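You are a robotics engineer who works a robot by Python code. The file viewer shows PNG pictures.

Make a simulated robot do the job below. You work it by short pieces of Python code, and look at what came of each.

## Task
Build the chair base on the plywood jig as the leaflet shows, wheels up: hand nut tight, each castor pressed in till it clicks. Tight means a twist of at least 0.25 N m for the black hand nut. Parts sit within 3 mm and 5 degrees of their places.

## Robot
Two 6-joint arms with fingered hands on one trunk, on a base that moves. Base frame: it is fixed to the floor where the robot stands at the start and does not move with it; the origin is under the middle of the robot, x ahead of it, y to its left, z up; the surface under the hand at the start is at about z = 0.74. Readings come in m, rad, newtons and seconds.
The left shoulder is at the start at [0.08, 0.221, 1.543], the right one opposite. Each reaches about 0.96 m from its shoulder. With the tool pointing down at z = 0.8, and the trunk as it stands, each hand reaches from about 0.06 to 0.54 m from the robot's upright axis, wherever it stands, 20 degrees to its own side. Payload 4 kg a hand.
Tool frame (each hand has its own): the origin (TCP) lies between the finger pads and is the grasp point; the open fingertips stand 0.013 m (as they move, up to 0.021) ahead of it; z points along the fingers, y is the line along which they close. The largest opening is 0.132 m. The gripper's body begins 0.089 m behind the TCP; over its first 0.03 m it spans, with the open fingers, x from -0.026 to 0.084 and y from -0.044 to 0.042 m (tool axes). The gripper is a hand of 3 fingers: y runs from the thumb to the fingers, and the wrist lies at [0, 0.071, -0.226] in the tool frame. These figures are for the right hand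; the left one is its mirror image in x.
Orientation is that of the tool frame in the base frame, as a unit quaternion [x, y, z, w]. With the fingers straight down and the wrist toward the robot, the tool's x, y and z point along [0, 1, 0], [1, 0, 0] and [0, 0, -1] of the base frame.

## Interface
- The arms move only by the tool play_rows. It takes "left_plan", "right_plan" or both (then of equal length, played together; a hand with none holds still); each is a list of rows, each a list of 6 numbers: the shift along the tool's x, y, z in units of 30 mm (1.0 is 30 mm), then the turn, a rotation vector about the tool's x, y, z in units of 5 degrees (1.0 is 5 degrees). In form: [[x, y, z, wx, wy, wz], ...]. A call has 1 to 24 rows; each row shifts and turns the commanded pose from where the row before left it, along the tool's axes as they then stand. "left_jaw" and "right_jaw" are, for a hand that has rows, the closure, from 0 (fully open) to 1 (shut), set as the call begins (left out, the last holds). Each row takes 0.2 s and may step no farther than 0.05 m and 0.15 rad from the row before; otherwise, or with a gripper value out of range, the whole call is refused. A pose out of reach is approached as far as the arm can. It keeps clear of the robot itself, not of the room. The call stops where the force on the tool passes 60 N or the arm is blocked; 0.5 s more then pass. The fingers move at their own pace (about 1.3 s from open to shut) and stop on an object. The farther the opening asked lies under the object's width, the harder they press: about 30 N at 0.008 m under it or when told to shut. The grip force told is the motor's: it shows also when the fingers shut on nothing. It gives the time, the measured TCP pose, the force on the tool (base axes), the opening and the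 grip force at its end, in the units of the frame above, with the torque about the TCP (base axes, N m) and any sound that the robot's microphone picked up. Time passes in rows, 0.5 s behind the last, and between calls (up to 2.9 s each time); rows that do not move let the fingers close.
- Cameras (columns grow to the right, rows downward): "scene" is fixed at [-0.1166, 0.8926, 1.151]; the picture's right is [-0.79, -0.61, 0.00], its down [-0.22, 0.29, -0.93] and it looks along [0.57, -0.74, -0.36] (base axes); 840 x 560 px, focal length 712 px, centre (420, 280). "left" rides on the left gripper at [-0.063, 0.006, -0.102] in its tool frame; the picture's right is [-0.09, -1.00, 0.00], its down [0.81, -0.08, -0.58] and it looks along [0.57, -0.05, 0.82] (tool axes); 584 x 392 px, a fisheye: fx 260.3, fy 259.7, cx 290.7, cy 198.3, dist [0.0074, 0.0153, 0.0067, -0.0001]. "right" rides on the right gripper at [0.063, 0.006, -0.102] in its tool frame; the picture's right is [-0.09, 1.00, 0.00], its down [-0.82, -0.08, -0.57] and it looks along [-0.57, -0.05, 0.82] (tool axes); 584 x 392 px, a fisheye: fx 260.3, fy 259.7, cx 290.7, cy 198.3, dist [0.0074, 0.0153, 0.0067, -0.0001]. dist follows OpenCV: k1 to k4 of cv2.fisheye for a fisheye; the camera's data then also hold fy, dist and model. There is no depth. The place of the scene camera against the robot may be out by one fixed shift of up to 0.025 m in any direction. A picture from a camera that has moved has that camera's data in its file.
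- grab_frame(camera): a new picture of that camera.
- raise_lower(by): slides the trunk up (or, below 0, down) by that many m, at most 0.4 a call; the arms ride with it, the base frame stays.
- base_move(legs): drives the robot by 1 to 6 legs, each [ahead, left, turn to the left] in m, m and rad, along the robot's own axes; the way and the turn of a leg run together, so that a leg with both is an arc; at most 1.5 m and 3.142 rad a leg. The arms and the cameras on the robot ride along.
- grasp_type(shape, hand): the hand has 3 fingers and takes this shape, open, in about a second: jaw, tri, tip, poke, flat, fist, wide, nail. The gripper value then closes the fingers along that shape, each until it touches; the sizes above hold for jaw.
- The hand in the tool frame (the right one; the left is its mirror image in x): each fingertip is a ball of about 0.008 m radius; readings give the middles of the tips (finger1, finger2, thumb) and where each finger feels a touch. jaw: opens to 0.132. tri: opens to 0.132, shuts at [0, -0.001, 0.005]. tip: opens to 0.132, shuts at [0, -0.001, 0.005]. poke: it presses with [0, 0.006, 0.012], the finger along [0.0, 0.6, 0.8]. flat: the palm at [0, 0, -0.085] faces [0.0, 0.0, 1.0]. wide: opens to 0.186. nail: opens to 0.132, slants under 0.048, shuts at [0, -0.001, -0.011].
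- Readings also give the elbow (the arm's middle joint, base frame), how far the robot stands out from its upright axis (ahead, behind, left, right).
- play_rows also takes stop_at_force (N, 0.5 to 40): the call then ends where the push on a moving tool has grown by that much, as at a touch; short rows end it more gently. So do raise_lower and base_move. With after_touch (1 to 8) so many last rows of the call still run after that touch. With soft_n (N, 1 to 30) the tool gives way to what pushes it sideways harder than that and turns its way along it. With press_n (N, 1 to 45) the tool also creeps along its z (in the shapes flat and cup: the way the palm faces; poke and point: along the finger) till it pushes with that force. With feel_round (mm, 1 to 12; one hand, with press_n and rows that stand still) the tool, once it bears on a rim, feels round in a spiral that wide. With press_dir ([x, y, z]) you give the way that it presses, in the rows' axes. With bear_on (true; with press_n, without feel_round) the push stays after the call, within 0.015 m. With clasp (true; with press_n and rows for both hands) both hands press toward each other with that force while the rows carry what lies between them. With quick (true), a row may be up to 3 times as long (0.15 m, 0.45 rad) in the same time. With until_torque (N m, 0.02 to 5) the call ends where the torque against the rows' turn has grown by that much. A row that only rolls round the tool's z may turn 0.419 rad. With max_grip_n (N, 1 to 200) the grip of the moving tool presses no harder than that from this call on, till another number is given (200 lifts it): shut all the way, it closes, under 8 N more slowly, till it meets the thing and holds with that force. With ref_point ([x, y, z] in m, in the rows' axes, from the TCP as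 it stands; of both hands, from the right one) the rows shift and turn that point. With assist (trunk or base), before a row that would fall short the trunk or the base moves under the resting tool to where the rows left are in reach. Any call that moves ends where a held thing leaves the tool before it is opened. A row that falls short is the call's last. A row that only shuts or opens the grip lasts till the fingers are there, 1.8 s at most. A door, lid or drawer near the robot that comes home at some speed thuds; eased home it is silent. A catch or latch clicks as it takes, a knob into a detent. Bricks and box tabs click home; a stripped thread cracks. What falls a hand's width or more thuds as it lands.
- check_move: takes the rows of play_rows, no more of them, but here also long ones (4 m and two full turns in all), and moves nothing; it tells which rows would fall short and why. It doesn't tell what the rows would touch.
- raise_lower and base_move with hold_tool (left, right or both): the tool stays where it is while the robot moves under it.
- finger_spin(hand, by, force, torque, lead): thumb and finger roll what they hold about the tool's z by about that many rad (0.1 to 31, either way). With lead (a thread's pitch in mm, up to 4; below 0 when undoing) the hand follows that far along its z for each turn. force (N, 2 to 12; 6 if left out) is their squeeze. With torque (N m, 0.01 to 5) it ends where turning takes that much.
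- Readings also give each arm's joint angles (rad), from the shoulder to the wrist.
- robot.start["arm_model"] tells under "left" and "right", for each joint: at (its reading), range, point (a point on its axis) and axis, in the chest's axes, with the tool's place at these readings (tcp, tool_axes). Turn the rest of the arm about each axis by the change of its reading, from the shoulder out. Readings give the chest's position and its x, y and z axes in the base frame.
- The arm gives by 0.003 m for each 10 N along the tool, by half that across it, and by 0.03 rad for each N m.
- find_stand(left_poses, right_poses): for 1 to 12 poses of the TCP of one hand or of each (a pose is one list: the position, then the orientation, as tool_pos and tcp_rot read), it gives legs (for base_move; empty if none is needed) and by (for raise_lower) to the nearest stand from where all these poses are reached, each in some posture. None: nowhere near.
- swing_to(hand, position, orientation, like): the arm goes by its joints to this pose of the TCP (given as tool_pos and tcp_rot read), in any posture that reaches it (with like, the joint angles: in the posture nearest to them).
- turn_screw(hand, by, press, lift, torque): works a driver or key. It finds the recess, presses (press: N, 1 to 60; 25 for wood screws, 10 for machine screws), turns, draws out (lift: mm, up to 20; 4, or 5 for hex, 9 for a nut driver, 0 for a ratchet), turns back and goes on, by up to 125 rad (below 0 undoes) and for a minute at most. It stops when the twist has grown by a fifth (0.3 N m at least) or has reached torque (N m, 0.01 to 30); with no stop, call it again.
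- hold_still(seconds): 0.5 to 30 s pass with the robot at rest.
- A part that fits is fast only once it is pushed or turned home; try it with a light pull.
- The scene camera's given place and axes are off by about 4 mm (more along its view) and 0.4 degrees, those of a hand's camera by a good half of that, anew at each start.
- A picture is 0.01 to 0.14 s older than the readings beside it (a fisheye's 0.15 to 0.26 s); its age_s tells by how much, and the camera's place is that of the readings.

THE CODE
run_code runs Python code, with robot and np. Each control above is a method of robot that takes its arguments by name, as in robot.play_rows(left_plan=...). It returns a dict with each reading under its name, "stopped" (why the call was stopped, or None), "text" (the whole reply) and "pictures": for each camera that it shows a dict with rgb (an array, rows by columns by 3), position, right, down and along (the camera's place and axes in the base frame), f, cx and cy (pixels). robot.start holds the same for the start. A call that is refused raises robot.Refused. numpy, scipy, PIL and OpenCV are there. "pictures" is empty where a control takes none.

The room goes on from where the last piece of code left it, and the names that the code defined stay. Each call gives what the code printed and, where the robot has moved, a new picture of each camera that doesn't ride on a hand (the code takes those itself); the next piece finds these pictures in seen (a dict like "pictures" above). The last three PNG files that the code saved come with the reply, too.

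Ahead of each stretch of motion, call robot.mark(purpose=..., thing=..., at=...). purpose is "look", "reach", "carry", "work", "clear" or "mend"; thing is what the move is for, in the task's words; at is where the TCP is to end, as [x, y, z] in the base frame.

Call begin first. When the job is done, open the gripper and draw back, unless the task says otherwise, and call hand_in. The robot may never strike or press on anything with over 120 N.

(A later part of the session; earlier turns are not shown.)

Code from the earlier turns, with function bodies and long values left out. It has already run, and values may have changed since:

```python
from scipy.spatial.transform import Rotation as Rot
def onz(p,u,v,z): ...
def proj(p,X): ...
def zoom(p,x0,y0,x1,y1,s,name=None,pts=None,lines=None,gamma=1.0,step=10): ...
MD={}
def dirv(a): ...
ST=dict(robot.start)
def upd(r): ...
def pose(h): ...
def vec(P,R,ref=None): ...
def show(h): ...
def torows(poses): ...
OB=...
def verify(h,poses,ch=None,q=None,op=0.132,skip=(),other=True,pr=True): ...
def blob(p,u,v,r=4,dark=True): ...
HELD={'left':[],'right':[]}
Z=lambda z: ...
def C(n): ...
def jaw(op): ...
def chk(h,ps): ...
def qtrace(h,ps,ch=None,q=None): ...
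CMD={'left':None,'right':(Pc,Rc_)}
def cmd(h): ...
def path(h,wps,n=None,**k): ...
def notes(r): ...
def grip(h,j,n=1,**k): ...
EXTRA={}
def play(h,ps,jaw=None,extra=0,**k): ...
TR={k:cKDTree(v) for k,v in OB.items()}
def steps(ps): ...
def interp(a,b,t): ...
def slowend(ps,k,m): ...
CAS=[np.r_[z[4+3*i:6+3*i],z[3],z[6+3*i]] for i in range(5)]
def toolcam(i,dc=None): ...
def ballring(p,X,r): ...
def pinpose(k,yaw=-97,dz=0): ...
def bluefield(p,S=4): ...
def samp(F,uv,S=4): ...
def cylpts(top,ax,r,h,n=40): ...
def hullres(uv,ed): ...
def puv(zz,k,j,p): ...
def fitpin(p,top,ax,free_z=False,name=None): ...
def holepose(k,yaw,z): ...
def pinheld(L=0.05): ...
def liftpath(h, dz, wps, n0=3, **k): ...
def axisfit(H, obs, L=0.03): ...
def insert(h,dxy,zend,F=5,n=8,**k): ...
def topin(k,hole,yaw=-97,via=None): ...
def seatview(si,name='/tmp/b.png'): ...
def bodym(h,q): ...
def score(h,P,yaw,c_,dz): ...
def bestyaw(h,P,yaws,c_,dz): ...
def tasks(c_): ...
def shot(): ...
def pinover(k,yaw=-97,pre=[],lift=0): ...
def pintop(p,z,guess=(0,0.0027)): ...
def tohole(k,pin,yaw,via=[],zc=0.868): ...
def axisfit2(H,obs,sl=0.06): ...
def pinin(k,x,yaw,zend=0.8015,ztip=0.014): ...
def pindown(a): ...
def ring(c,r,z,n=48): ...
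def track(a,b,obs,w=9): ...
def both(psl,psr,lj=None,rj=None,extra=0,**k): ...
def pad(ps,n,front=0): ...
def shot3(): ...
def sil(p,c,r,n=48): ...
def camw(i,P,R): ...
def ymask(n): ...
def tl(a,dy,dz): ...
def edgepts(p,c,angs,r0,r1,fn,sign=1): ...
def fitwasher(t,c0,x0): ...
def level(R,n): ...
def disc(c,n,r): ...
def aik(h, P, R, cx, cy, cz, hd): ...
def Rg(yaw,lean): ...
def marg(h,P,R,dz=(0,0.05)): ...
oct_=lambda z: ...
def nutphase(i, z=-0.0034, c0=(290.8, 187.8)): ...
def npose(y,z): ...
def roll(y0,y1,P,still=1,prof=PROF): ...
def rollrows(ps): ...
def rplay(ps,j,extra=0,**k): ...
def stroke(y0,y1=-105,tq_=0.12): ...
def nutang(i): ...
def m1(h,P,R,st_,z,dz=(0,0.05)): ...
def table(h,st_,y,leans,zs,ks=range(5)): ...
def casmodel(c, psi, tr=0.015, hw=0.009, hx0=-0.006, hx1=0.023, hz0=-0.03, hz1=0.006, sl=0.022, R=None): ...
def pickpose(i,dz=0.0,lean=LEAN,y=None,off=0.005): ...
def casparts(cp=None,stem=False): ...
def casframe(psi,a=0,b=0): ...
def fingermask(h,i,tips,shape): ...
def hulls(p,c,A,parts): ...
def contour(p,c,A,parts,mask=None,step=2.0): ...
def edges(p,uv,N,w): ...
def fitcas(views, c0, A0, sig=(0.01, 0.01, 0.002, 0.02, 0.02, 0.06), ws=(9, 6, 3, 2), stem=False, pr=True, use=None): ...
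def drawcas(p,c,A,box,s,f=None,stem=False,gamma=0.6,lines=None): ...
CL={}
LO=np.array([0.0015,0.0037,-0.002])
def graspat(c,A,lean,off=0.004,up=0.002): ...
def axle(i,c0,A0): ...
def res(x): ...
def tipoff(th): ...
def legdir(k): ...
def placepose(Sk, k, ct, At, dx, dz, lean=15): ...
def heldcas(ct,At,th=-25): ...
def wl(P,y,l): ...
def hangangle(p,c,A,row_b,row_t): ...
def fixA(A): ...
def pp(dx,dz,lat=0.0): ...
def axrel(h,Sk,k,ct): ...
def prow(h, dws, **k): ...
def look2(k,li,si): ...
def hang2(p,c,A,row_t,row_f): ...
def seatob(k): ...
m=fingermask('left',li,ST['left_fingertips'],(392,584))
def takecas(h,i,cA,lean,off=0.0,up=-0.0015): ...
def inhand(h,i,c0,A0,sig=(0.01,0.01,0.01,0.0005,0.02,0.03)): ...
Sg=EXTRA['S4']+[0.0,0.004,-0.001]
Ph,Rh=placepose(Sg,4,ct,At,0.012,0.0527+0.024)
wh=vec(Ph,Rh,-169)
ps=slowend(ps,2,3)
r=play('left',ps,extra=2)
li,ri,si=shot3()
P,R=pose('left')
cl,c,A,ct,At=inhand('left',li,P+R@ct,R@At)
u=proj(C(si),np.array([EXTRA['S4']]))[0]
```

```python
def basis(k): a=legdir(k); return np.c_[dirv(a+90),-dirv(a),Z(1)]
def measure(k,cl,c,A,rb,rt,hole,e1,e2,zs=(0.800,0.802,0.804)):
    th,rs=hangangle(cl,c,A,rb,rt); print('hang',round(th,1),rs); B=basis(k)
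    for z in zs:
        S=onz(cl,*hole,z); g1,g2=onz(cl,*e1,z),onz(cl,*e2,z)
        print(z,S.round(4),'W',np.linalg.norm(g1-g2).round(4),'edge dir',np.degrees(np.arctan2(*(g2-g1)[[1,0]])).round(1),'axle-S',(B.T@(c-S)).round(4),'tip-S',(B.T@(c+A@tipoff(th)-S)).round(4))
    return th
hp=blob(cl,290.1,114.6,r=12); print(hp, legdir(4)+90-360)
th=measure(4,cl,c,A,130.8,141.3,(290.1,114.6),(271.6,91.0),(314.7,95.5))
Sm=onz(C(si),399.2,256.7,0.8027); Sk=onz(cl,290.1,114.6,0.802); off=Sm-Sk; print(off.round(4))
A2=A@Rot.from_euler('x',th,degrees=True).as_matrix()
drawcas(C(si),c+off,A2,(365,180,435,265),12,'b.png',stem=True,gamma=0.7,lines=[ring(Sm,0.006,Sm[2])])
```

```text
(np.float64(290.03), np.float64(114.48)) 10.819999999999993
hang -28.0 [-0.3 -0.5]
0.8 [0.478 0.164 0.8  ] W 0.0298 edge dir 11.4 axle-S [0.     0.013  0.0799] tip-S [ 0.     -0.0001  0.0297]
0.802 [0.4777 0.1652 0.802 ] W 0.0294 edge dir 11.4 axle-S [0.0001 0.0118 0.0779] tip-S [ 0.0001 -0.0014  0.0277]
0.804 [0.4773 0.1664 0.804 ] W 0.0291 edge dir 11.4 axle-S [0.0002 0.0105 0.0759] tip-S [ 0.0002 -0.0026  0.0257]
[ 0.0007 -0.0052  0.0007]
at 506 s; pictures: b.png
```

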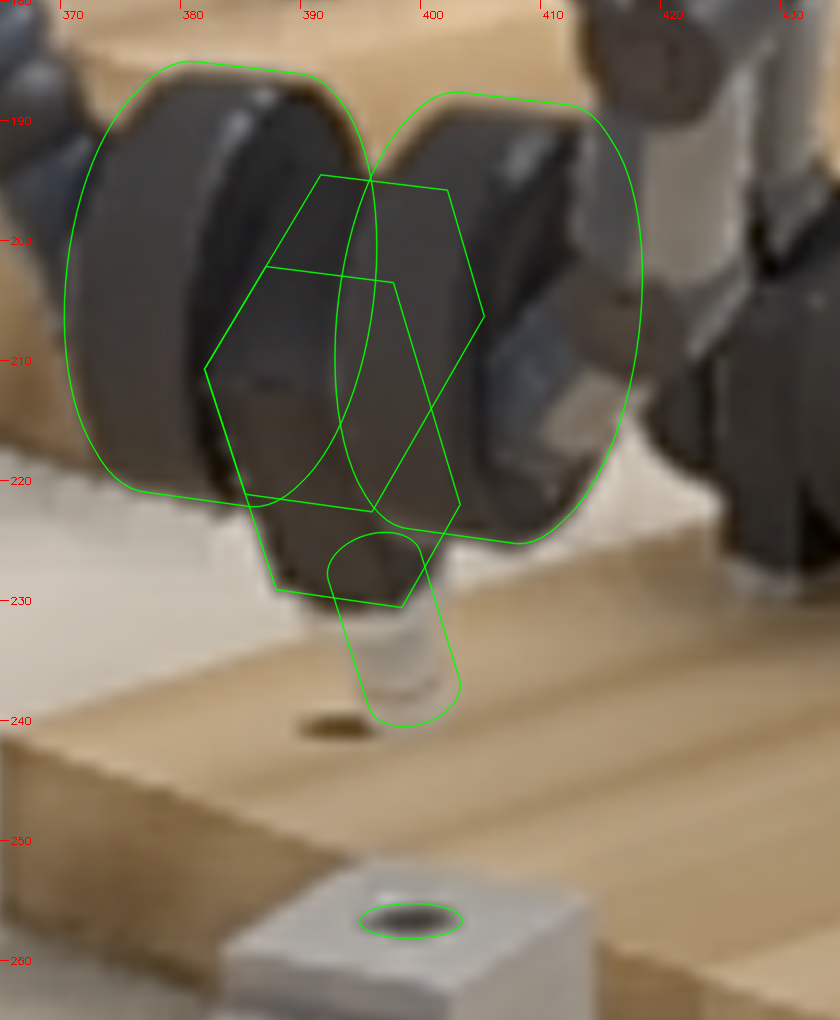

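```python
def lower(h,k,Sk,th,lean,bias=0.001,dz=0.0505):
    P,R=pose(h); Pc,Rc_=cmd(h); dm=(Pc-P)*0.5; dx=-tipoff(th)[1]-0.0015+bias
    def pq(z):
        Pq,Rq=placepose(Sk,k,ct,At,dx,z,lean); return Pq+dm,Rq
    e=pq(0.060); ps=[cmd(h)]+[interp(cmd(h),e,f) for f in(0.25,0.65,1)]+[pq(z) for z in(0.056,0.0525,dz)]
    print('dx',round(dx,4),'turn',np.degrees(Rot.from_matrix(e[1]@Rc_.T).as_rotvec()).round(1)); assert chk(h,ps)
    robot.mark(purpose='carry',thing='castor stem into its socket',at=ps[-1][0].round(4).tolist())
    r=play(h,ps,stop_at_force=2.5,extra=1); print(axrel(h,Sk,k,ct)); return dx
def look2(k,li,si,s=18,w=25):
    zoom(C(li),215,70,370,250,4,'a.png',gamma=0.6)
    ps_=C(si); u=proj(ps_,np.array([EXTRA['S%d'%k]]))[0]
    zoom(ps_,u[0]-w,u[1]-w*1.2,u[0]+w,u[1]+w*.5,450/w,'b.png',gamma=0.7,step=5)
Sk=onz(cl,290.1,114.5,0.8028)
dx=lower('left',4,Sk,th,15)
li,ri,si=shot3(); look2(4,li,si)
```

```text
dx 0.0126 turn [-0.   0.1 -1.2]
every row is in reach
left P [0.4753 0.1794 0.855 ] yaw -169.03 tilt [-14.64  -3.12] F [0.3, -0.5, -1.3] T [0.0, 0.0, -0.01] w 0.0446 g 30.4 q [-0.38 -0.43  2.06 -0.32 -0.95 -2.26]
  meas-cmd mm [0.2 0.6 0.9] deg [0.13 0.   0.18]
  joint err mrad [ 3.7  1.4  2.6  4.8 -6.2 -5. ] last moves [ -0.   1. -28.  -6.  26.  10.]
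[0.0002 0.0129 0.0507]
at 508 s; pictures: scene, a.png, b.png
```

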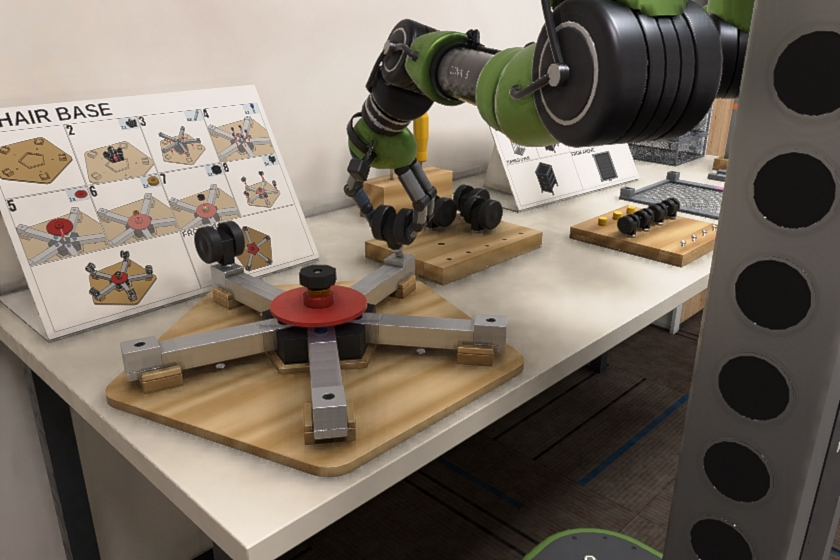

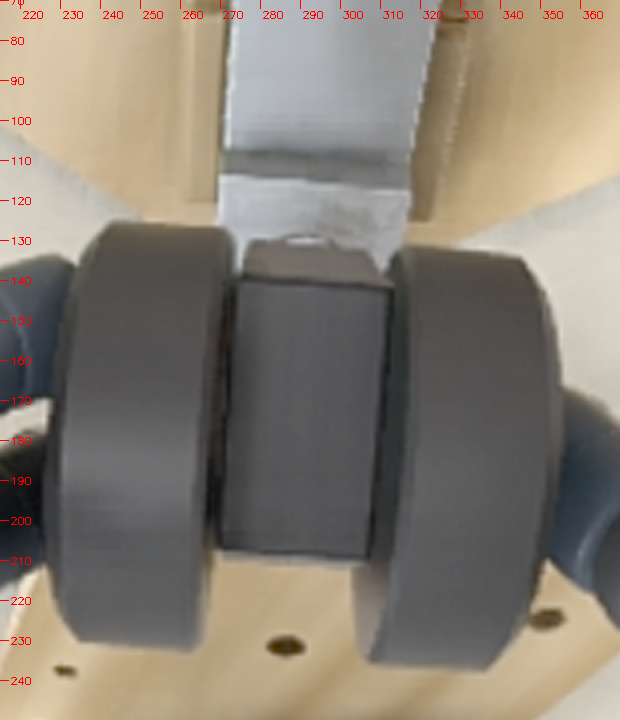

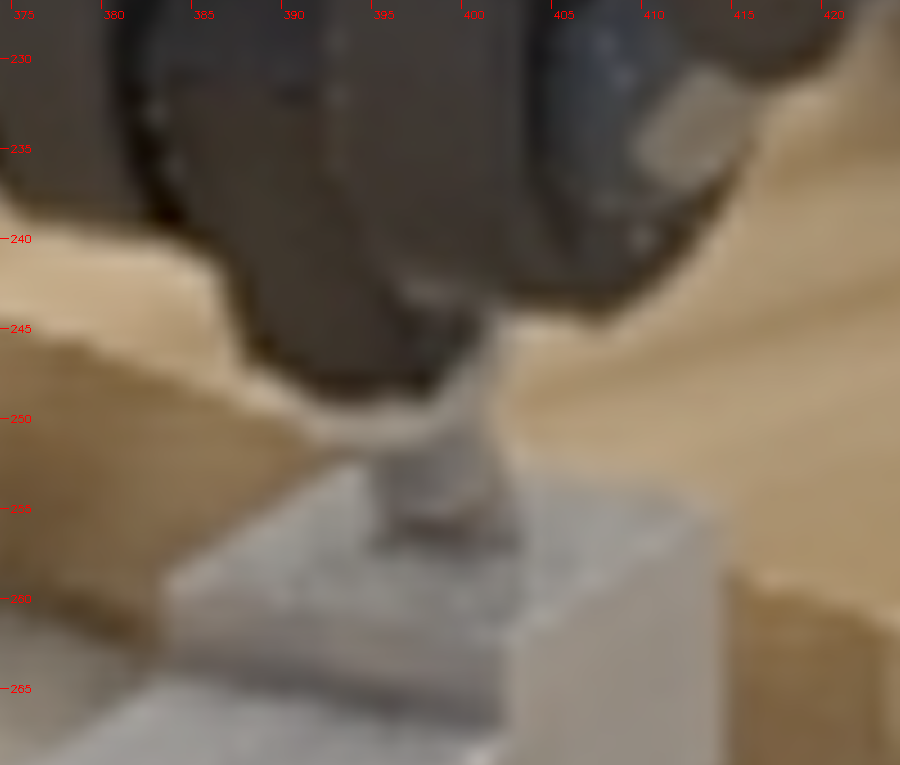

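```python
def upright(h,k,Sk,end=-0.0128):
    B=basis(k); Pc,Rc_=cmd(h); P,R=pose(h); now=B.T@((Pc+Rc_@ct+P+R@ct)/2-Sk); d=B@np.array([-now[0]*0.5,end-now[1],0]); print('travel',(B.T@d).round(4))
    robot.mark(purpose='work',thing='castor stem upright into its socket',at=(P+d+Z(-0.007)).round(4).tolist())
    r=prow(h,[np.zeros(3)]*2+[d/11]*11+[np.zeros(3)]*3,press_n=3); a=axrel(h,Sk,k,ct); print(a,r[h+'_mean force'],r['stopped']); return a
def home(h,k,Sk,F=22,n=7):
    P,R=pose(h); robot.mark(purpose='work',thing='press castor in till it clicks',at=(P+Z(0.030-axrel(h,Sk,k,ct)[2])).round(4).tolist())
    r=prow(h,[np.zeros(3)]*n,press_n=F); a=axrel(h,Sk,k,ct); print(a,r[h+'_mean force'],r['stopped'],r.get('heard')); return r
a=upright('left',4,Sk)
if a[2]<0.0465: r=home('left',4,Sk)
li,ri,si=shot3(); look2(4,li,si)
```

```text
travel [-0.     -0.0254  0.    ]
left P [0.4802 0.1545 0.8477] yaw -169.11 tilt [-14.65  -3.11] F [0.7, 0.2, -1.2] T [-0.01, 0.0, 0.0] w 0.0448 g 30.1 q [-0.46 -0.38  2.   -0.38 -0.97 -2.17]
[ 0.0003 -0.0125  0.0434] [0.75, 0.0, -1.02] None
  >> heard: snap
left P [0.4813 0.1518 0.834 ] yaw -169.27 tilt [-15.12  -3.3 ] F [-0.7, -0.9, 19.4] T [-0.09, 0.12, 0.02] w 0.0455 g 29.9 q [-0.46 -0.38  1.96 -0.39 -0.92 -2.15]
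[ 0.0009 -0.0153  0.0297] [0.38, -1.73, 8.51] None snap
at 513 s; pictures: scene, a.png, b.png
```

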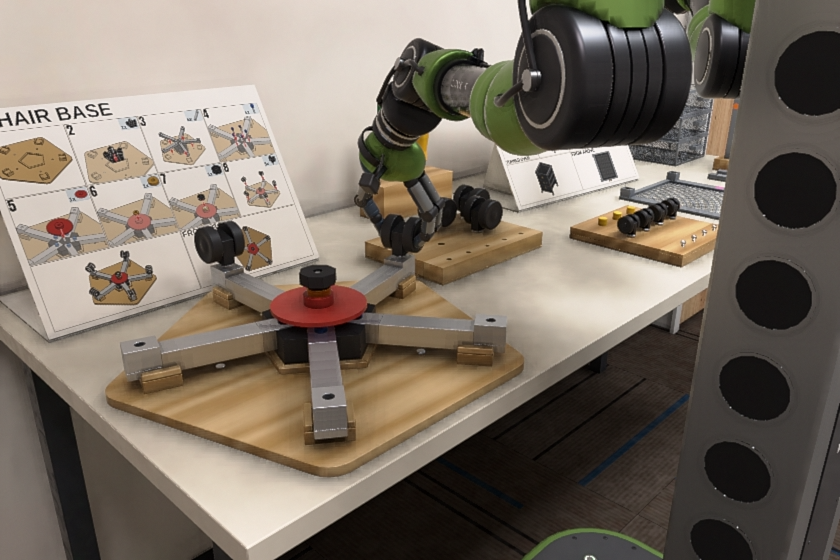

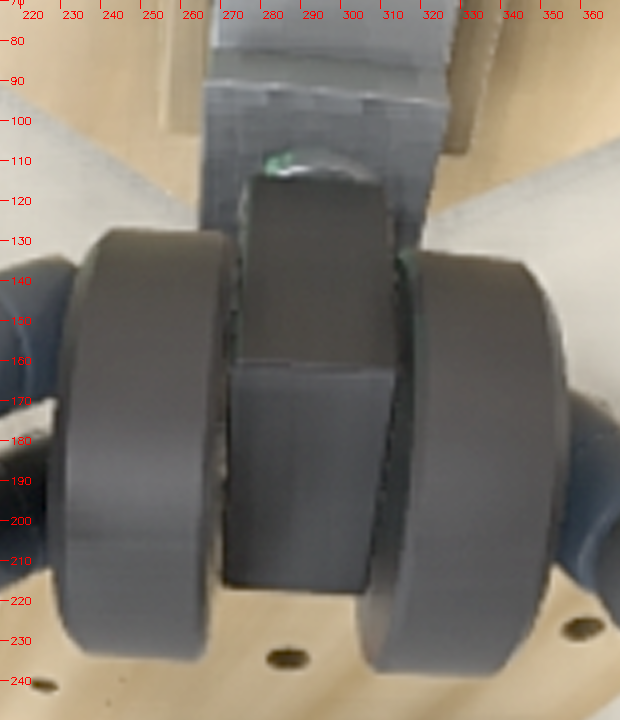

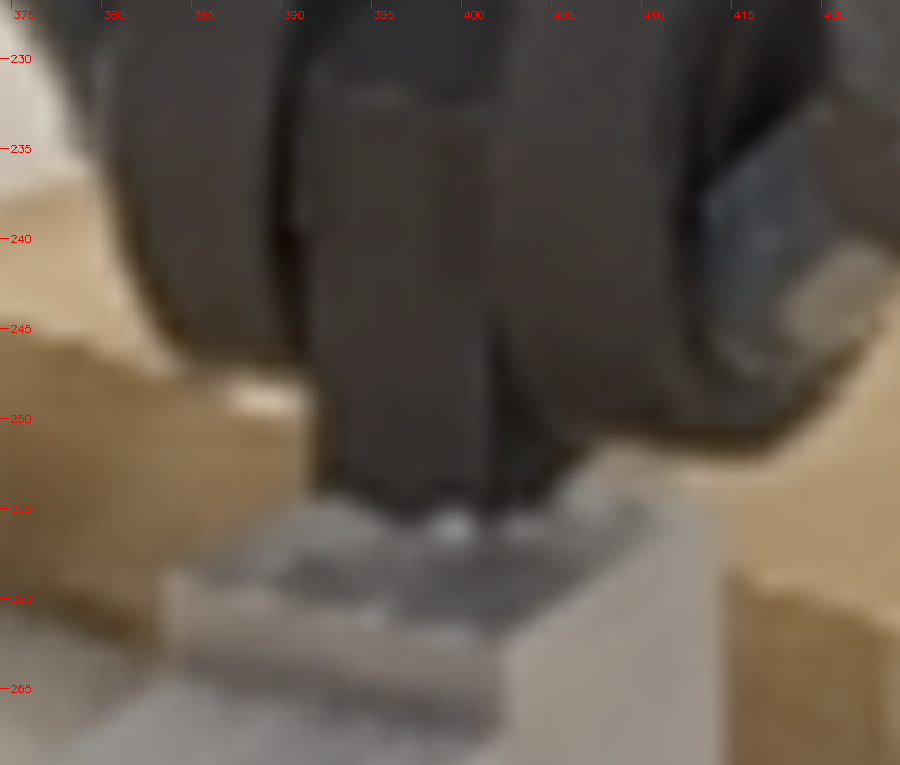

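```python
def pull(h,k,Sk):
    P,R=pose(h); Pc,Rc_=cmd(h); F=ST[h+'_force'][2]; print('cmd-meas',(Pc-P).round(4),'F',F)
    d=np.clip(P[2]-Pc[2]+0.0032,0.006,0.0145)
    robot.mark(purpose='work',thing='light pull on the castor',at=(P+Z(0.001)).round(4).tolist())
    r=prow(h,[Z(d*f) for f in(0.4,0.35,0.25)]+[np.zeros(3)]*3); print('rise',round(d,4),axrel(h,Sk,k,ct),r[h+'_mean force'],r['stopped'],r.get('heard')); return r
r=pull('left',4,Sk)
li,ri,si=shot3(); look2(4,li,si)
```

```text
cmd-meas [-0.001   0.0027 -0.0103] F 19.4
left P [0.4813 0.1538 0.8362] yaw -169.11 tilt [-14.65  -3.11] F [3.3, -4.0, -4.3] T [0.01, 0.03, -0.03] w 0.0455 g 30.5 q [-0.46 -0.38  1.97 -0.39 -0.95 -2.15]
rise 0.0135 [ 0.0013 -0.0134  0.0319] [2.48, -3.79, -4.26] None None
at 514 s; pictures: scene, a.png, b.png
```

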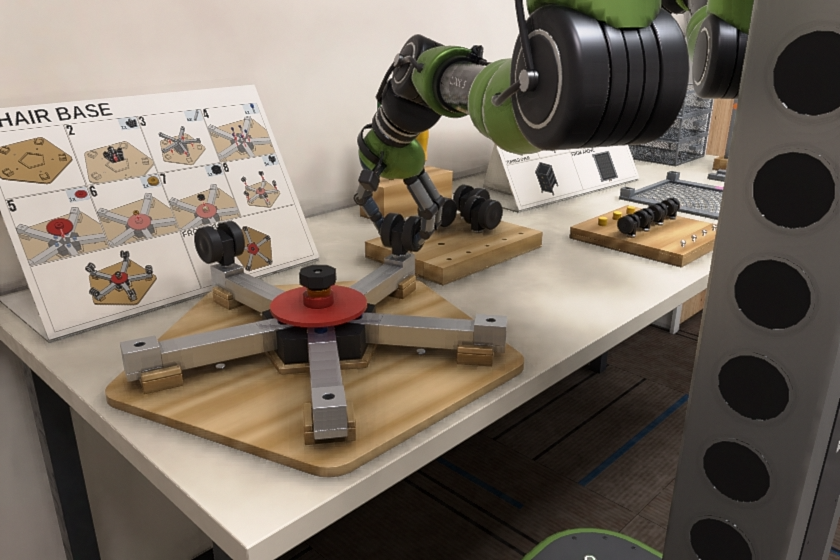

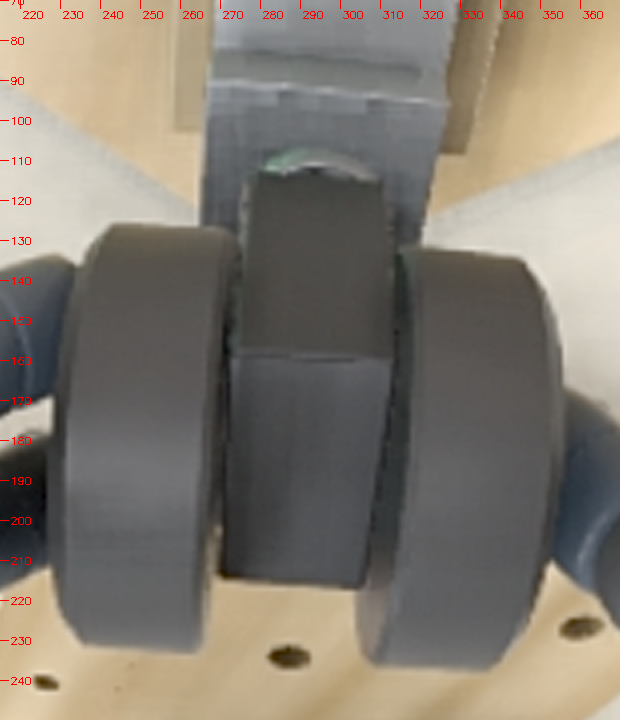

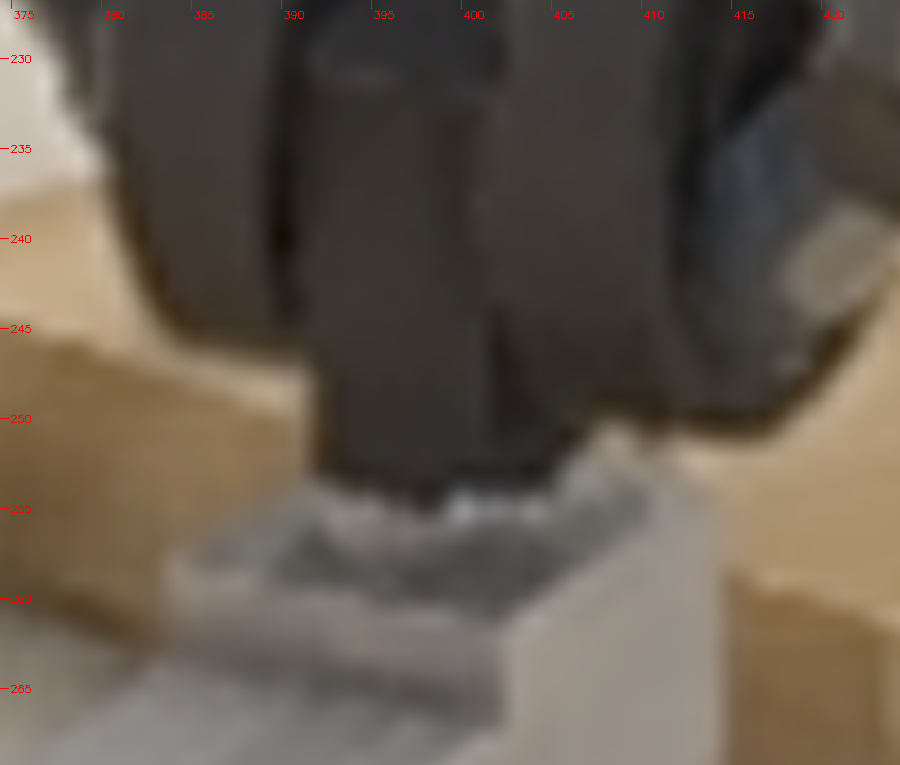

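```python
seatob(4)
def pickm(h,i,st_,z,l,y=-187): return m1(h,np.r_[CAS[i][:2],0.804],Rg(y,l),st_,z,dz=(0,0.05,0.1))
def placem(h,k,st_,z,l,flip=0):
    R_=Rg(legdir(k)-90+flip,l); o=[m1(h,np.r_[(EXTRA['S%d'%k]+t*dirv(legdir(k)))[:2],0.833],R_,st_,z,dz=(0,0.05,0.08)) for t in(-0.014,0.013)]; return o[0][0],min(x[1] for x in o)
stA=(0.08,0.125,0)
for z in(1.48,1.50,1.52,1.54,1.56):
    print(z,'C3',[round(pickm('left',3,stA,z,l)[1],2) for l in(0,10,15,20,25,30)],'C2',[round(pickm('left',2,stA,z,l)[1],2) for l in(0,10,15,20,25,30)],'S1',[round(placem('left',1,stA,z,l)[1],2) for l in(10,15,20,25,30,35)])
print(placem('left',1,stA,1.52,25)[0].round(2),pickm('left',3,stA,1.52,25)[0].round(2),pickm('left',3,stA,1.52,15)[0].round(2)); print(MD['left']['rng'])
```

```text
1.48 C3 [0.03, -0.03, 0.01, 0.1, 0.18, 0.25] C2 [0.65, 0.53, 0.09, 0.16, 0.17, 0.22] S1 [-0.09, -0.05, -0.01, 0.02, 0.06, 0.09]
1.5 C3 [0.03, -0.05, -0.03, 0.06, 0.14, 0.21] C2 [0.56, 0.47, 0.1, 0.14, 0.21, 0.17] S1 [-0.04, -0.0, 0.03, 0.06, 0.1, 0.12]
1.52 C3 [0.04, -0.03, 0.02, 0.0, 0.09, 0.15] C2 [0.43, 0.4, 0.09, 0.17, 0.18, 0.1] S1 [0.01, 0.04, 0.07, 0.11, 0.14, 0.16]
1.54 C3 [0.05, -0.04, -0.01, 0.03, 0.02, 0.08] C2 [0.27, 0.33, 0.26, 0.15, 0.1, 0.01] S1 [0.05, 0.09, 0.12, 0.15, 0.18, 0.2]
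1.56 C3 [0.12, -0.04, -0.01, 0.03, 0.11, 0.02] C2 [-0.09, 0.25, 0.17, 0.09, 0.01, -0.09] S1 [0.1, 0.13, 0.16, 0.19, 0.22, 0.24]
[ 0.35 -0.03  1.39 -0.72 -1.72 -0.49] [-0.79  0.15  1.08 -0.49 -0.51 -1.85] [-0.85  0.22  1.04 -0.59 -0.68 -1.84]
[[-1.8675  1.8675]
 [-1.1519  2.1642]
 [ 0.0349  2.5656]
 [-2.8623  2.8623]
 [-2.0071  2.0071]
 [-3.002   3.002 ]]
at 514 s; pictures: none, as the robot has not moved
```

```python
def letgo(h,d=0.003):
    P,R=pose(h); Pc,Rc_=cmd(h); robot.mark(purpose='clear',thing='seated castor',at=(P+Z(0.05)).round(4).tolist())
    dv=np.r_[(P-Pc)[:2]*0.7,-d]; r=prow(h,[dv]); print(r[h+'_force']); r=grip(h,jaw(0.066)); HELD[h]=[]; CMD[h]=None; return r
r=letgo('left')
r=upd(robot.raise_lower(by=0.074)); CMD['left']=CMD['right']=None; notes(r); show('left'); show('right'); print(ST['chest position'])
Ph,Rh=graspat(*CL[3],25,off=0.0,up=0.002); Ph=Ph+Z(0.05); wh=vec(Ph,Rh,-187); print(wh)
ps=path('left',[wl([0.50,-0.04,0.905],-183,22),wh],v=0.04,blend=0.06)
steps(ps); verify('left',[(P-LO,R) for P,R in ps],op=0.066); ok=chk('left',ps); print(qtrace('left',ps)[::2].round(2))
Pg,Rg_=graspat(*CL[3],25,off=0.0,up=-0.0015); verify('left',[(Ph-LO,Rh),(Pg-LO,Rg_)],op=0.066,skip=('cas3',),q=qtrace('left',ps)[-1]); chk('left',ps+[(Pg,Rg_)])
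```

```text
left P [0.4811 0.152  0.8343] yaw -169.11 tilt [-14.81  -3.13] F [2.4, -3.5, -0.7] T [-0.05, 0.08, -0.03] w 0.0455 g 29.8 q [-0.46 -0.38  1.96 -0.39 -0.94 -2.15]
[2.4, -3.5, -0.7]
left P [0.4814 0.1524 0.834 ] yaw -169.03 tilt [-14.62  -3.28] F [-1.1, -0.4, -0.2] T [-0.01, 0.0, -0.03] w 0.0654 g 0.0 q [-0.46 -0.37  1.96 -0.39 -0.94 -2.15]
  tips [[-0.0123, 0.0397, 0.0049], [0.0118, 0.0413, 0.005], [0.0002, -0.0409, 0.0044]] touch None
left P [0.4817 0.1519 0.9072] yaw -169.03 tilt [-14.55  -3.19] F [0.1, -0.8, -0.3] T [0.01, 0.03, 0.01] w 0.0652 g 0.1 q [-0.46 -0.37  1.96 -0.39 -0.94 -2.15]
right P [ 0.3612 -0.3502  1.0326] yaw -172.13 tilt [-0.09  0.08] F [0.1, 0.0, 0.6] T [-0.02, 0.04, -0.02] w 0.0535 g 0.1 q [ 0.92 -0.2   2.21  0.64 -1.68  2.14]
[0.0929, 0.1191, 1.5208]
[   0.5068   -0.0938    0.8569 -187.6718  -24.7762    3.3374]
max step 0.035 m 0.051 rad
left 9 rows; ikerr 0.0000 margin (0.63, 2, 1) dq 0.13 clear (0.02, 'cas3', 'ftip', 9) other arm 0.214 qend [-0.78  0.11  1.31 -0.35 -0.67 -2.02]
every row is in reach
[[-0.45 -0.37  1.95 -0.38 -0.94 -2.16]
 [-0.54 -0.29  1.9  -0.38 -0.95 -2.12]
 [-0.65 -0.17  1.78 -0.37 -0.94 -2.08]
 [-0.73 -0.04  1.61 -0.35 -0.86 -2.06]
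 [-0.77  0.08  1.37 -0.34 -0.7  -2.03]]
left 1 rows; ikerr 0.0000 margin (1.04, 2, 1) dq 0.24 clear (0.007, 'cas2', 'thumb', 1) other arm 0.214 qend [-0.78  0.16  1.07 -0.46 -0.5  -1.89]
every row is in reach
at 518 s; pictures: scene
```

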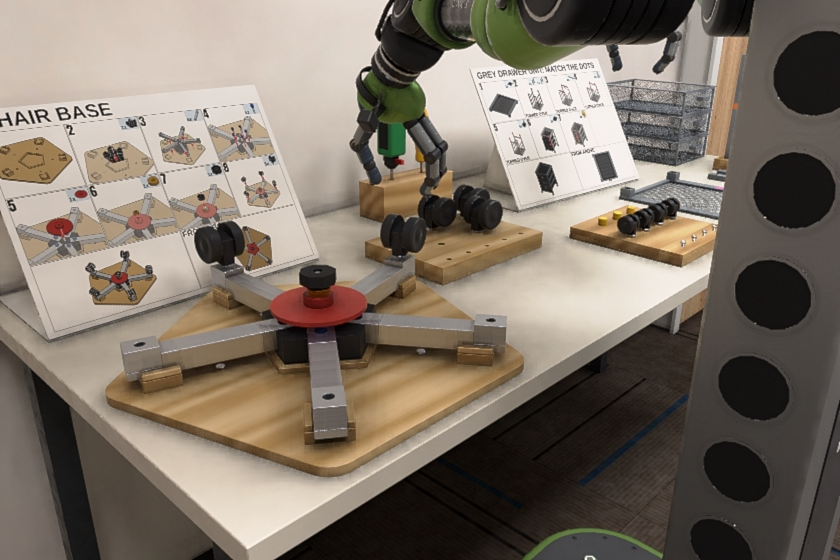

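```python
robot.mark(purpose='reach',thing='castor',at=Ph.round(4).tolist())
r=play('left',ps,jaw=jaw(0.062),extra=2)
li,ri,si=shot3(); P,R=pose('left'); cl=camw(li,P,R); m=fingermask('left',li,ST['left_fingertips'],(392,584))
CL[3]=fitcas([(cl,m)],*CL[3],sig=(0.01,0.01,0.001,0.004,0.004,0.03),use=(0,1)); print(CL[3][0].round(4))
CL[2]=fitcas([(cl,m)],*CL[2],sig=(0.01,0.01,0.001,0.004,0.004,0.03),use=(0,1)); print(CL[2][0].round(4))
drawcas(cl,*CL[3],(200,30,440,220),4.5,'a.png')
Pg,Rg_=graspat(*CL[3],25,off=0.0,up=-0.0015); verify('left',[(Pg-LO+Z(d),Rg_) for d in(0.05,0.04,0.03,0.02,0.01,0)],op=0.062,skip=('cas3',))
```

```text
left P [ 0.5067 -0.0915  0.8576] yaw -187.55 tilt [-24.58   3.18] F [-0.1, -0.3, -0.8] T [0.02, 0.04, 0.01] w 0.0621 g 0.0 q [-0.78  0.09  1.33 -0.36 -0.67 -2.01]
  meas-cmd mm [-0.1  2.3  0.7] deg [ 0.12  0.2  -0.16]
  joint err mrad [ 0.8 -5.2  9.4 -3.6 -6.3  0.2] last moves [ -43.  146. -299.   10.  200.   31.]
  castor shift mm [1.  2.3 2.3] turn deg [0.  0.  0.1] n [133] med res px 0.25
[ 0.508  -0.0934  0.8031]
  castor shift mm [0.3 2.8 3.5] turn deg [-0.   0.   1.1] n [166] med res px 0.24
[ 0.577  -0.0571  0.8029]
left 5 rows; ikerr 0.0000 margin (1.0, 5, 1) dq 0.05 clear (0.006, 'cas2', 'thumb', 5) other arm 0.216 qend [-0.78  0.15  1.09 -0.45 -0.51 -1.9 ]
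at 521 s; pictures: scene, a.png
```

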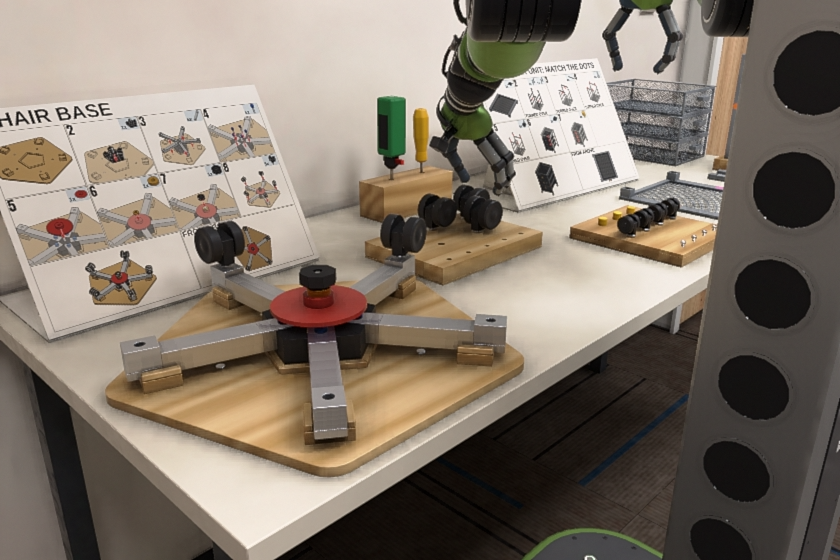

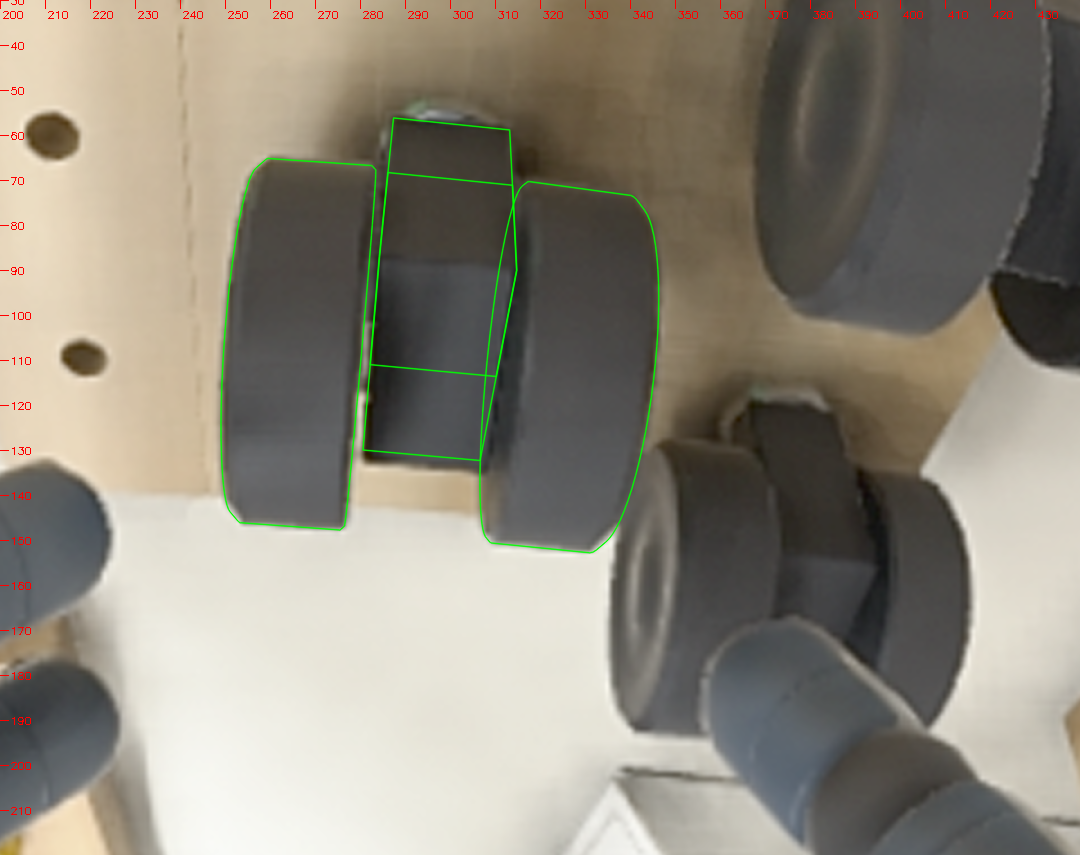

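```python
LO=np.array([0.002,0.005,0.0])
_v=verify
def takecas(h,i,cA,lean,off=0.0,up=-0.0015,op=0.062):
    Pg,Rg_=graspat(*cA,lean,off,up); Pc,Rc_=cmd(h); Pg=Pg+(Pc-pose(h)[0])*0.5
    ps=[cmd(h)]+[(np.r_[Pc[:2]+(Pg-Pc)[:2]*min(1,f*2.2),Pc[2]+(Pg-Pc)[2]*f],interp((Pc,Rc_),(Pg,Rg_),min(1,f*2))[1]) for f in(0.15,0.45,0.75,0.93,1)]
    q,em,mm,w=verify(h,[(P-LO*(h=='left'),R) for P,R in ps],op=op,skip=('cas%d'%i,)); assert chk(h,ps) and w[0]>0.001
    robot.mark(purpose='reach',thing='castor',at=Pg.round(4).tolist())
    r=play(h,ps); assert not r['stopped'] and r.get(h+'_touch') is None,r.get(h+'_touch')
    r=grip(h,1.0,n=2,max_grip_n=200); OB.pop('cas%d'%i,None); TR.pop('cas%d'%i,None); return r
r=takecas('left',3,CL[3],25)
li,ri,si=shot3(); cl,c,A,ct,At=inhand('left',li,*CL[3])
drawcas(cl,c,A,(190,70,400,260),4,'a.png')
HELD['left']=heldcas(ct,At,-28)
k=1; Sg=EXTRA['S1']+[-0.001,0.003,0.0]
Ph,Rh=placepose(Sg,1,ct,At,0.012,0.0527+0.022,25); wh=vec(Ph,Rh,-25); print(wh)
ps=liftpath('left',0.05,[wl([0.51,-0.03,0.93],-178,25),wl([0.53,0.14,0.945],-140,22),wl([0.54,0.36,0.935],-80,22),wl([0.52,0.49,0.91],-38,25),wh],v=0.044,blend=0.06); ps=slowend(ps,1,2)
steps(ps); verify('left',[(P-LO,R) for P,R in ps[3:]],op=0.05); ok=chk('left',ps); print('socket px',proj(camw(li,Ph,Rh),Sg).round(1))
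print(np.c_[np.array([p[0] for p in ps]),qtrace('left',ps)].round(2))
```

```text
left 5 rows; ikerr 0.0000 margin (1.0, 5, 1) dq 0.07 clear (0.007, 'cas2', 'thumb', 5) other arm 0.214 qend [-0.78  0.16  1.08 -0.46 -0.5  -1.89]
every row is in reach
left P [ 0.5085 -0.0917  0.8041] yaw -187.64 tilt [-24.59   3.2 ] F [-0.6, 1.2, 0.1] T [-0.01, 0.02, 0.0] w 0.0621 g 0.0 q [-0.78  0.15  1.1  -0.46 -0.51 -1.9 ]
  meas-cmd mm [ 0.7  0.9 -1.2] deg [-0.09  0.19 -0.09]
  joint err mrad [ 1.1  1.4 -5.  -4.6  2.6  0.4] last moves [  -0.   36. -135.  -66.   91.   77.]
left P [ 0.5082 -0.0919  0.8038] yaw -187.64 tilt [-24.5    3.27] F [0.0, -0.4, 0.3] T [-0.03, 0.0, 0.0] w 0.0451 g 29.6 q [-0.78  0.15  1.1  -0.46 -0.51 -1.89]
  tips [[-0.0116, 0.0309, 0.0046], [0.0116, 0.0309, 0.0051], [-0.0001, -0.0295, 0.0028]] touch [[-0.0114, 0.0263, 0.0048], [0.0107, 0.0256, 0.0052], [0.0007, -0.0244, 0.0028]]
  castor shift mm [-0.4 -1.6 -1.4] turn deg [ 0.  -0.4 -0.1] n [103] med res px 0.22
  axle [ 0.5077 -0.095   0.8017] in tool [0.002  0.0001 0.0032] axis [ 0.991 -0.133  0.007]
[  0.5185   0.5273   0.8795 -25.1133  22.4728 -10.9594]
max step 0.042 m 0.119 rad
left 27 rows; ikerr 0.0000 margin (0.18, 4, 25) dq 0.17 clear (0.022, 'leg1', 'held', 27) other arm 0.214 qend [ 0.35 -0.06  1.56 -0.73 -1.82 -0.58]
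every row is in reach
socket px [[293.2 102.3]]
[[ 0.51 -0.09  0.81 -0.77  0.15  1.09 -0.45 -0.5  -1.91]
 [ 0.51 -0.09  0.81 -0.77  0.14  1.13 -0.42 -0.53 -1.94]
 [ 0.51 -0.09  0.83 -0.77  0.12  1.21 -0.38 -0.58 -1.98]
 [ 0.51 -0.09  0.86 -0.77  0.1   1.31 -0.34 -0.66 -2.03]
 [ 0.51 -0.07  0.88 -0.75  0.04  1.45 -0.35 -0.74 -2.02]
 [ 0.51 -0.04  0.91 -0.73 -0.03  1.62 -0.36 -0.86 -2.  ]
 [ 0.51 -0.01  0.93 -0.7  -0.09  1.74 -0.41 -0.96 -1.94]
 [ 0.52  0.02  0.93 -0.67 -0.14  1.81 -0.46 -1.03 -1.86]
 [ 0.52  0.05  0.94 -0.64 -0.17  1.85 -0.52 -1.09 -1.79]
 [ 0.52  0.08  0.94 -0.6  -0.21  1.89 -0.56 -1.14 -1.72]
 [ 0.53  0.11  0.94 -0.56 -0.24  1.93 -0.6  -1.19 -1.65]
 [ 0.53  0.14  0.94 -0.52 -0.26  1.95 -0.63 -1.24 -1.59]
 [ 0.53  0.17  0.94 -0.48 -0.28  1.97 -0.66 -1.29 -1.53]
 [ 0.53  0.19  0.94 -0.44 -0.28  1.98 -0.68 -1.35 -1.48]
 [ 0.53  0.22  0.94 -0.39 -0.29  1.98 -0.7  -1.4  -1.43]
 [ 0.53  0.24  0.94 -0.35 -0.29  1.98 -0.72 -1.45 -1.38]
 [ 0.54  0.26  0.94 -0.29 -0.29  1.97 -0.74 -1.49 -1.33]
 [ 0.54  0.29  0.94 -0.24 -0.29  1.97 -0.75 -1.53 -1.27]
 [ 0.54  0.31  0.94 -0.18 -0.29  1.96 -0.76 -1.55 -1.22]
 [ 0.54  0.34  0.94 -0.12 -0.28  1.95 -0.77 -1.58 -1.16]
 [ 0.54  0.36  0.93 -0.06 -0.27  1.93 -0.78 -1.61 -1.11]
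 [ 0.54  0.38  0.93 -0.   -0.26  1.91 -0.78 -1.65 -1.06]
 [ 0.53  0.41  0.93  0.05 -0.24  1.88 -0.78 -1.69 -1.01]
 [ 0.53  0.43  0.92  0.1  -0.22  1.85 -0.79 -1.72 -0.95]
 [ 0.53  0.45  0.92  0.15 -0.2   1.81 -0.79 -1.75 -0.89]
 [ 0.52  0.47  0.91  0.2  -0.17  1.78 -0.79 -1.78 -0.82]
 [ 0.52  0.49  0.91  0.26 -0.14  1.72 -0.78 -1.8  -0.75]
 [ 0.52  0.51  0.89  0.31 -0.1   1.65 -0.76 -1.81 -0.67]
 [ 0.52  0.52  0.88  0.35 -0.07  1.59 -0.75 -1.81 -0.62]
 [ 0.52  0.52  0.88  0.36 -0.06  1.57 -0.74 -1.82 -0.6 ]
 [ 0.52  0.53  0.88  0.36 -0.06  1.56 -0.74 -1.82 -0.59]]
at 524 s; pictures: scene, a.png
```

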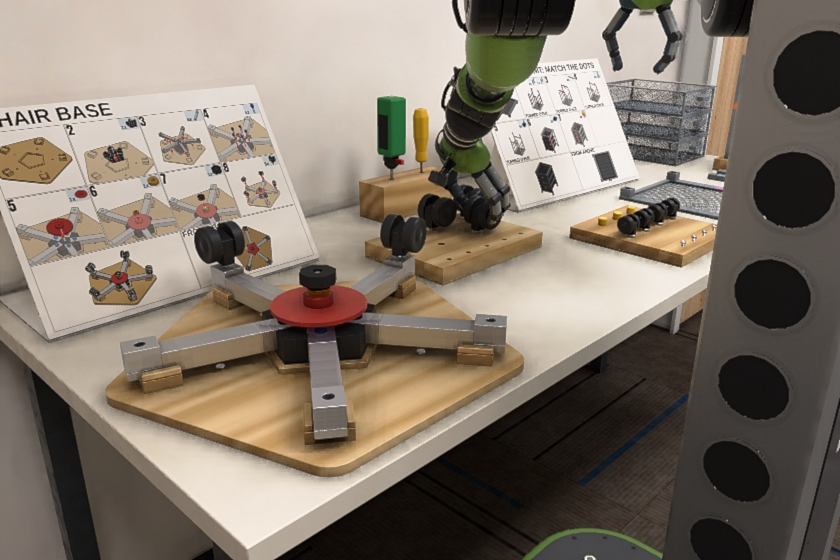

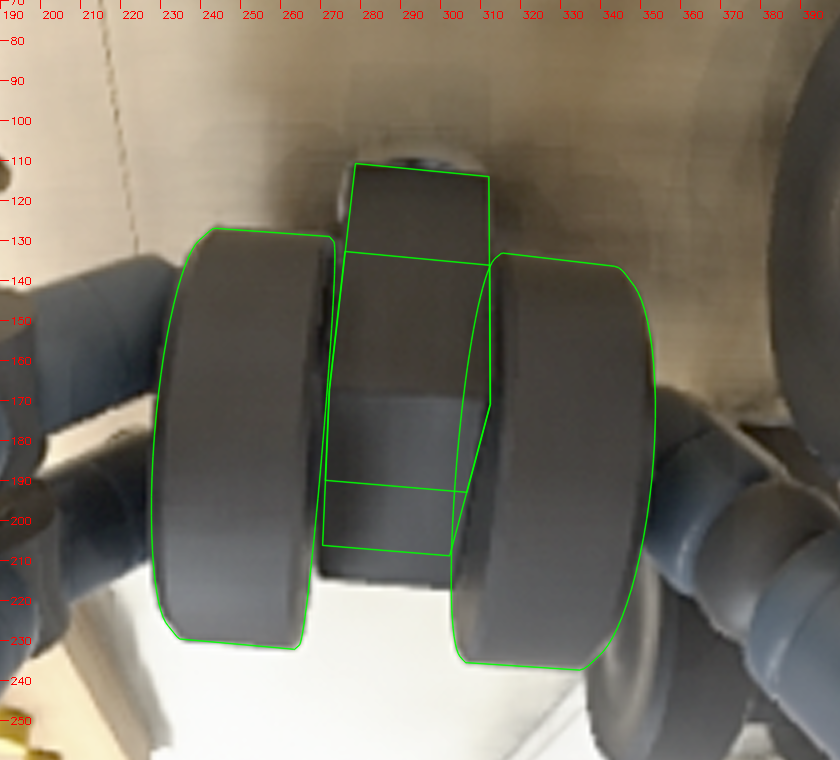

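```python
def resample(ps,n,vmax=0.046,wmax=0.146,s0=0.7):
    D_=[interp(a,b,t) for a,b in zip(ps[:-1],ps[1:]) for t in np.arange(10)/10]+[ps[-1]]
    cs=np.r_[0,np.cumsum([max(np.linalg.norm(a[0]-b[0])/vmax,Rot.from_matrix(a[1].T@b[1]).magnitude()/wmax) for a,b in zip(D_[:-1],D_[1:])])]
    sp=np.ones(n); sp[0]=s0; sp[-1]=0.35; sp[-2]=0.75; u=np.interp(np.r_[0,np.cumsum(sp)]/sp.sum()*cs[-1],cs,np.arange(len(D_)))
    print('cost',cs[-1].round(1),'rows',sp.sum().round(1)); return [interp(D_[min(int(t),len(D_)-2)],D_[min(int(t),len(D_)-2)+1],t-min(int(t),len(D_)-2)) for t in u]
ps=liftpath('left',0.05,[wl([0.51,-0.03,0.93],-166,25),wl([0.53,0.14,0.945],-128,23),wl([0.54,0.36,0.935],-76,23),wl([0.52,0.49,0.91],-38,25),wh],v=0.02,blend=0.06)
ps=ps[:3]+resample(ps[3:],21,s0=0.8)
steps(ps); q,em,mm,w=verify('left',[(P-LO,R) for P,R in ps[3:]],op=0.05); ok=chk('left',ps); rr=np.array(torows(ps))
assert ok and w[0]>0.015 and np.radians(np.linalg.norm(rr[:,3:],axis=1).max()*5)<0.15 and len(rr)<=24
robot.mark(purpose='carry',thing='castor',at=Ph.round(4).tolist())
r=play('left',ps); r=upd(robot.hold_still(seconds=0.5)); print(r.get('left_touch'))
li,ri,si=shot3(); P,R=pose('left'); cl,c,A,ct,At=inhand('left',li,P+R@ct,R@At)
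zoom(cl,250,65,335,165,10,'a.png',gamma=0.8,pts=[Sg])
u=proj(C(si),np.array([EXTRA['S1']]))[0]; print(u); zoom(C(si),u[0]-35,u[1]-55,u[0]+35,u[1]+15,14,'b.png',gamma=0.8,step=5)
```

```text
cost 19.4 rows 19.9
max step 0.037 m 0.143 rad
left 21 rows; ikerr 0.0000 margin (0.18, 4, 20) dq 0.14 clear (0.022, 'leg1', 'held', 21) other arm 0.208 qend [ 0.35 -0.06  1.56 -0.73 -1.82 -0.58]
every row is in reach
left P [0.5205 0.5278 0.8806] yaw -25.26 tilt [ 22.37 -10.7 ] F [0.0, 0.2, -1.3] T [-0.03, 0.0, -0.02] w 0.0452 g 30.1 q [ 0.36 -0.06  1.57 -0.74 -1.83 -0.59]
  meas-cmd mm [2.  0.5 1.1] deg [-0.14 -0.1   0.26]
  joint err mrad [ 0.1  7.4 -4.3 -1.9 -5.3 -7.3] last moves [ 142.  103. -195.   42.  -27.  196.]
[[-0.0115, 0.0263, 0.0049], [0.011, 0.0256, 0.0047], [-0.0003, -0.0236, 0.0027]]
  castor shift mm [ 0.6  1.1 -0.7] turn deg [-0.   0.6 -0. ] n [122] med res px 0.26
  axle [0.5226 0.5315 0.8779] in tool [0.0028 0.0002 0.0044] axis [-0.904  0.427 -0.006]
[138.2035 344.0182]
at 530 s; pictures: scene, a.png, b.png
```

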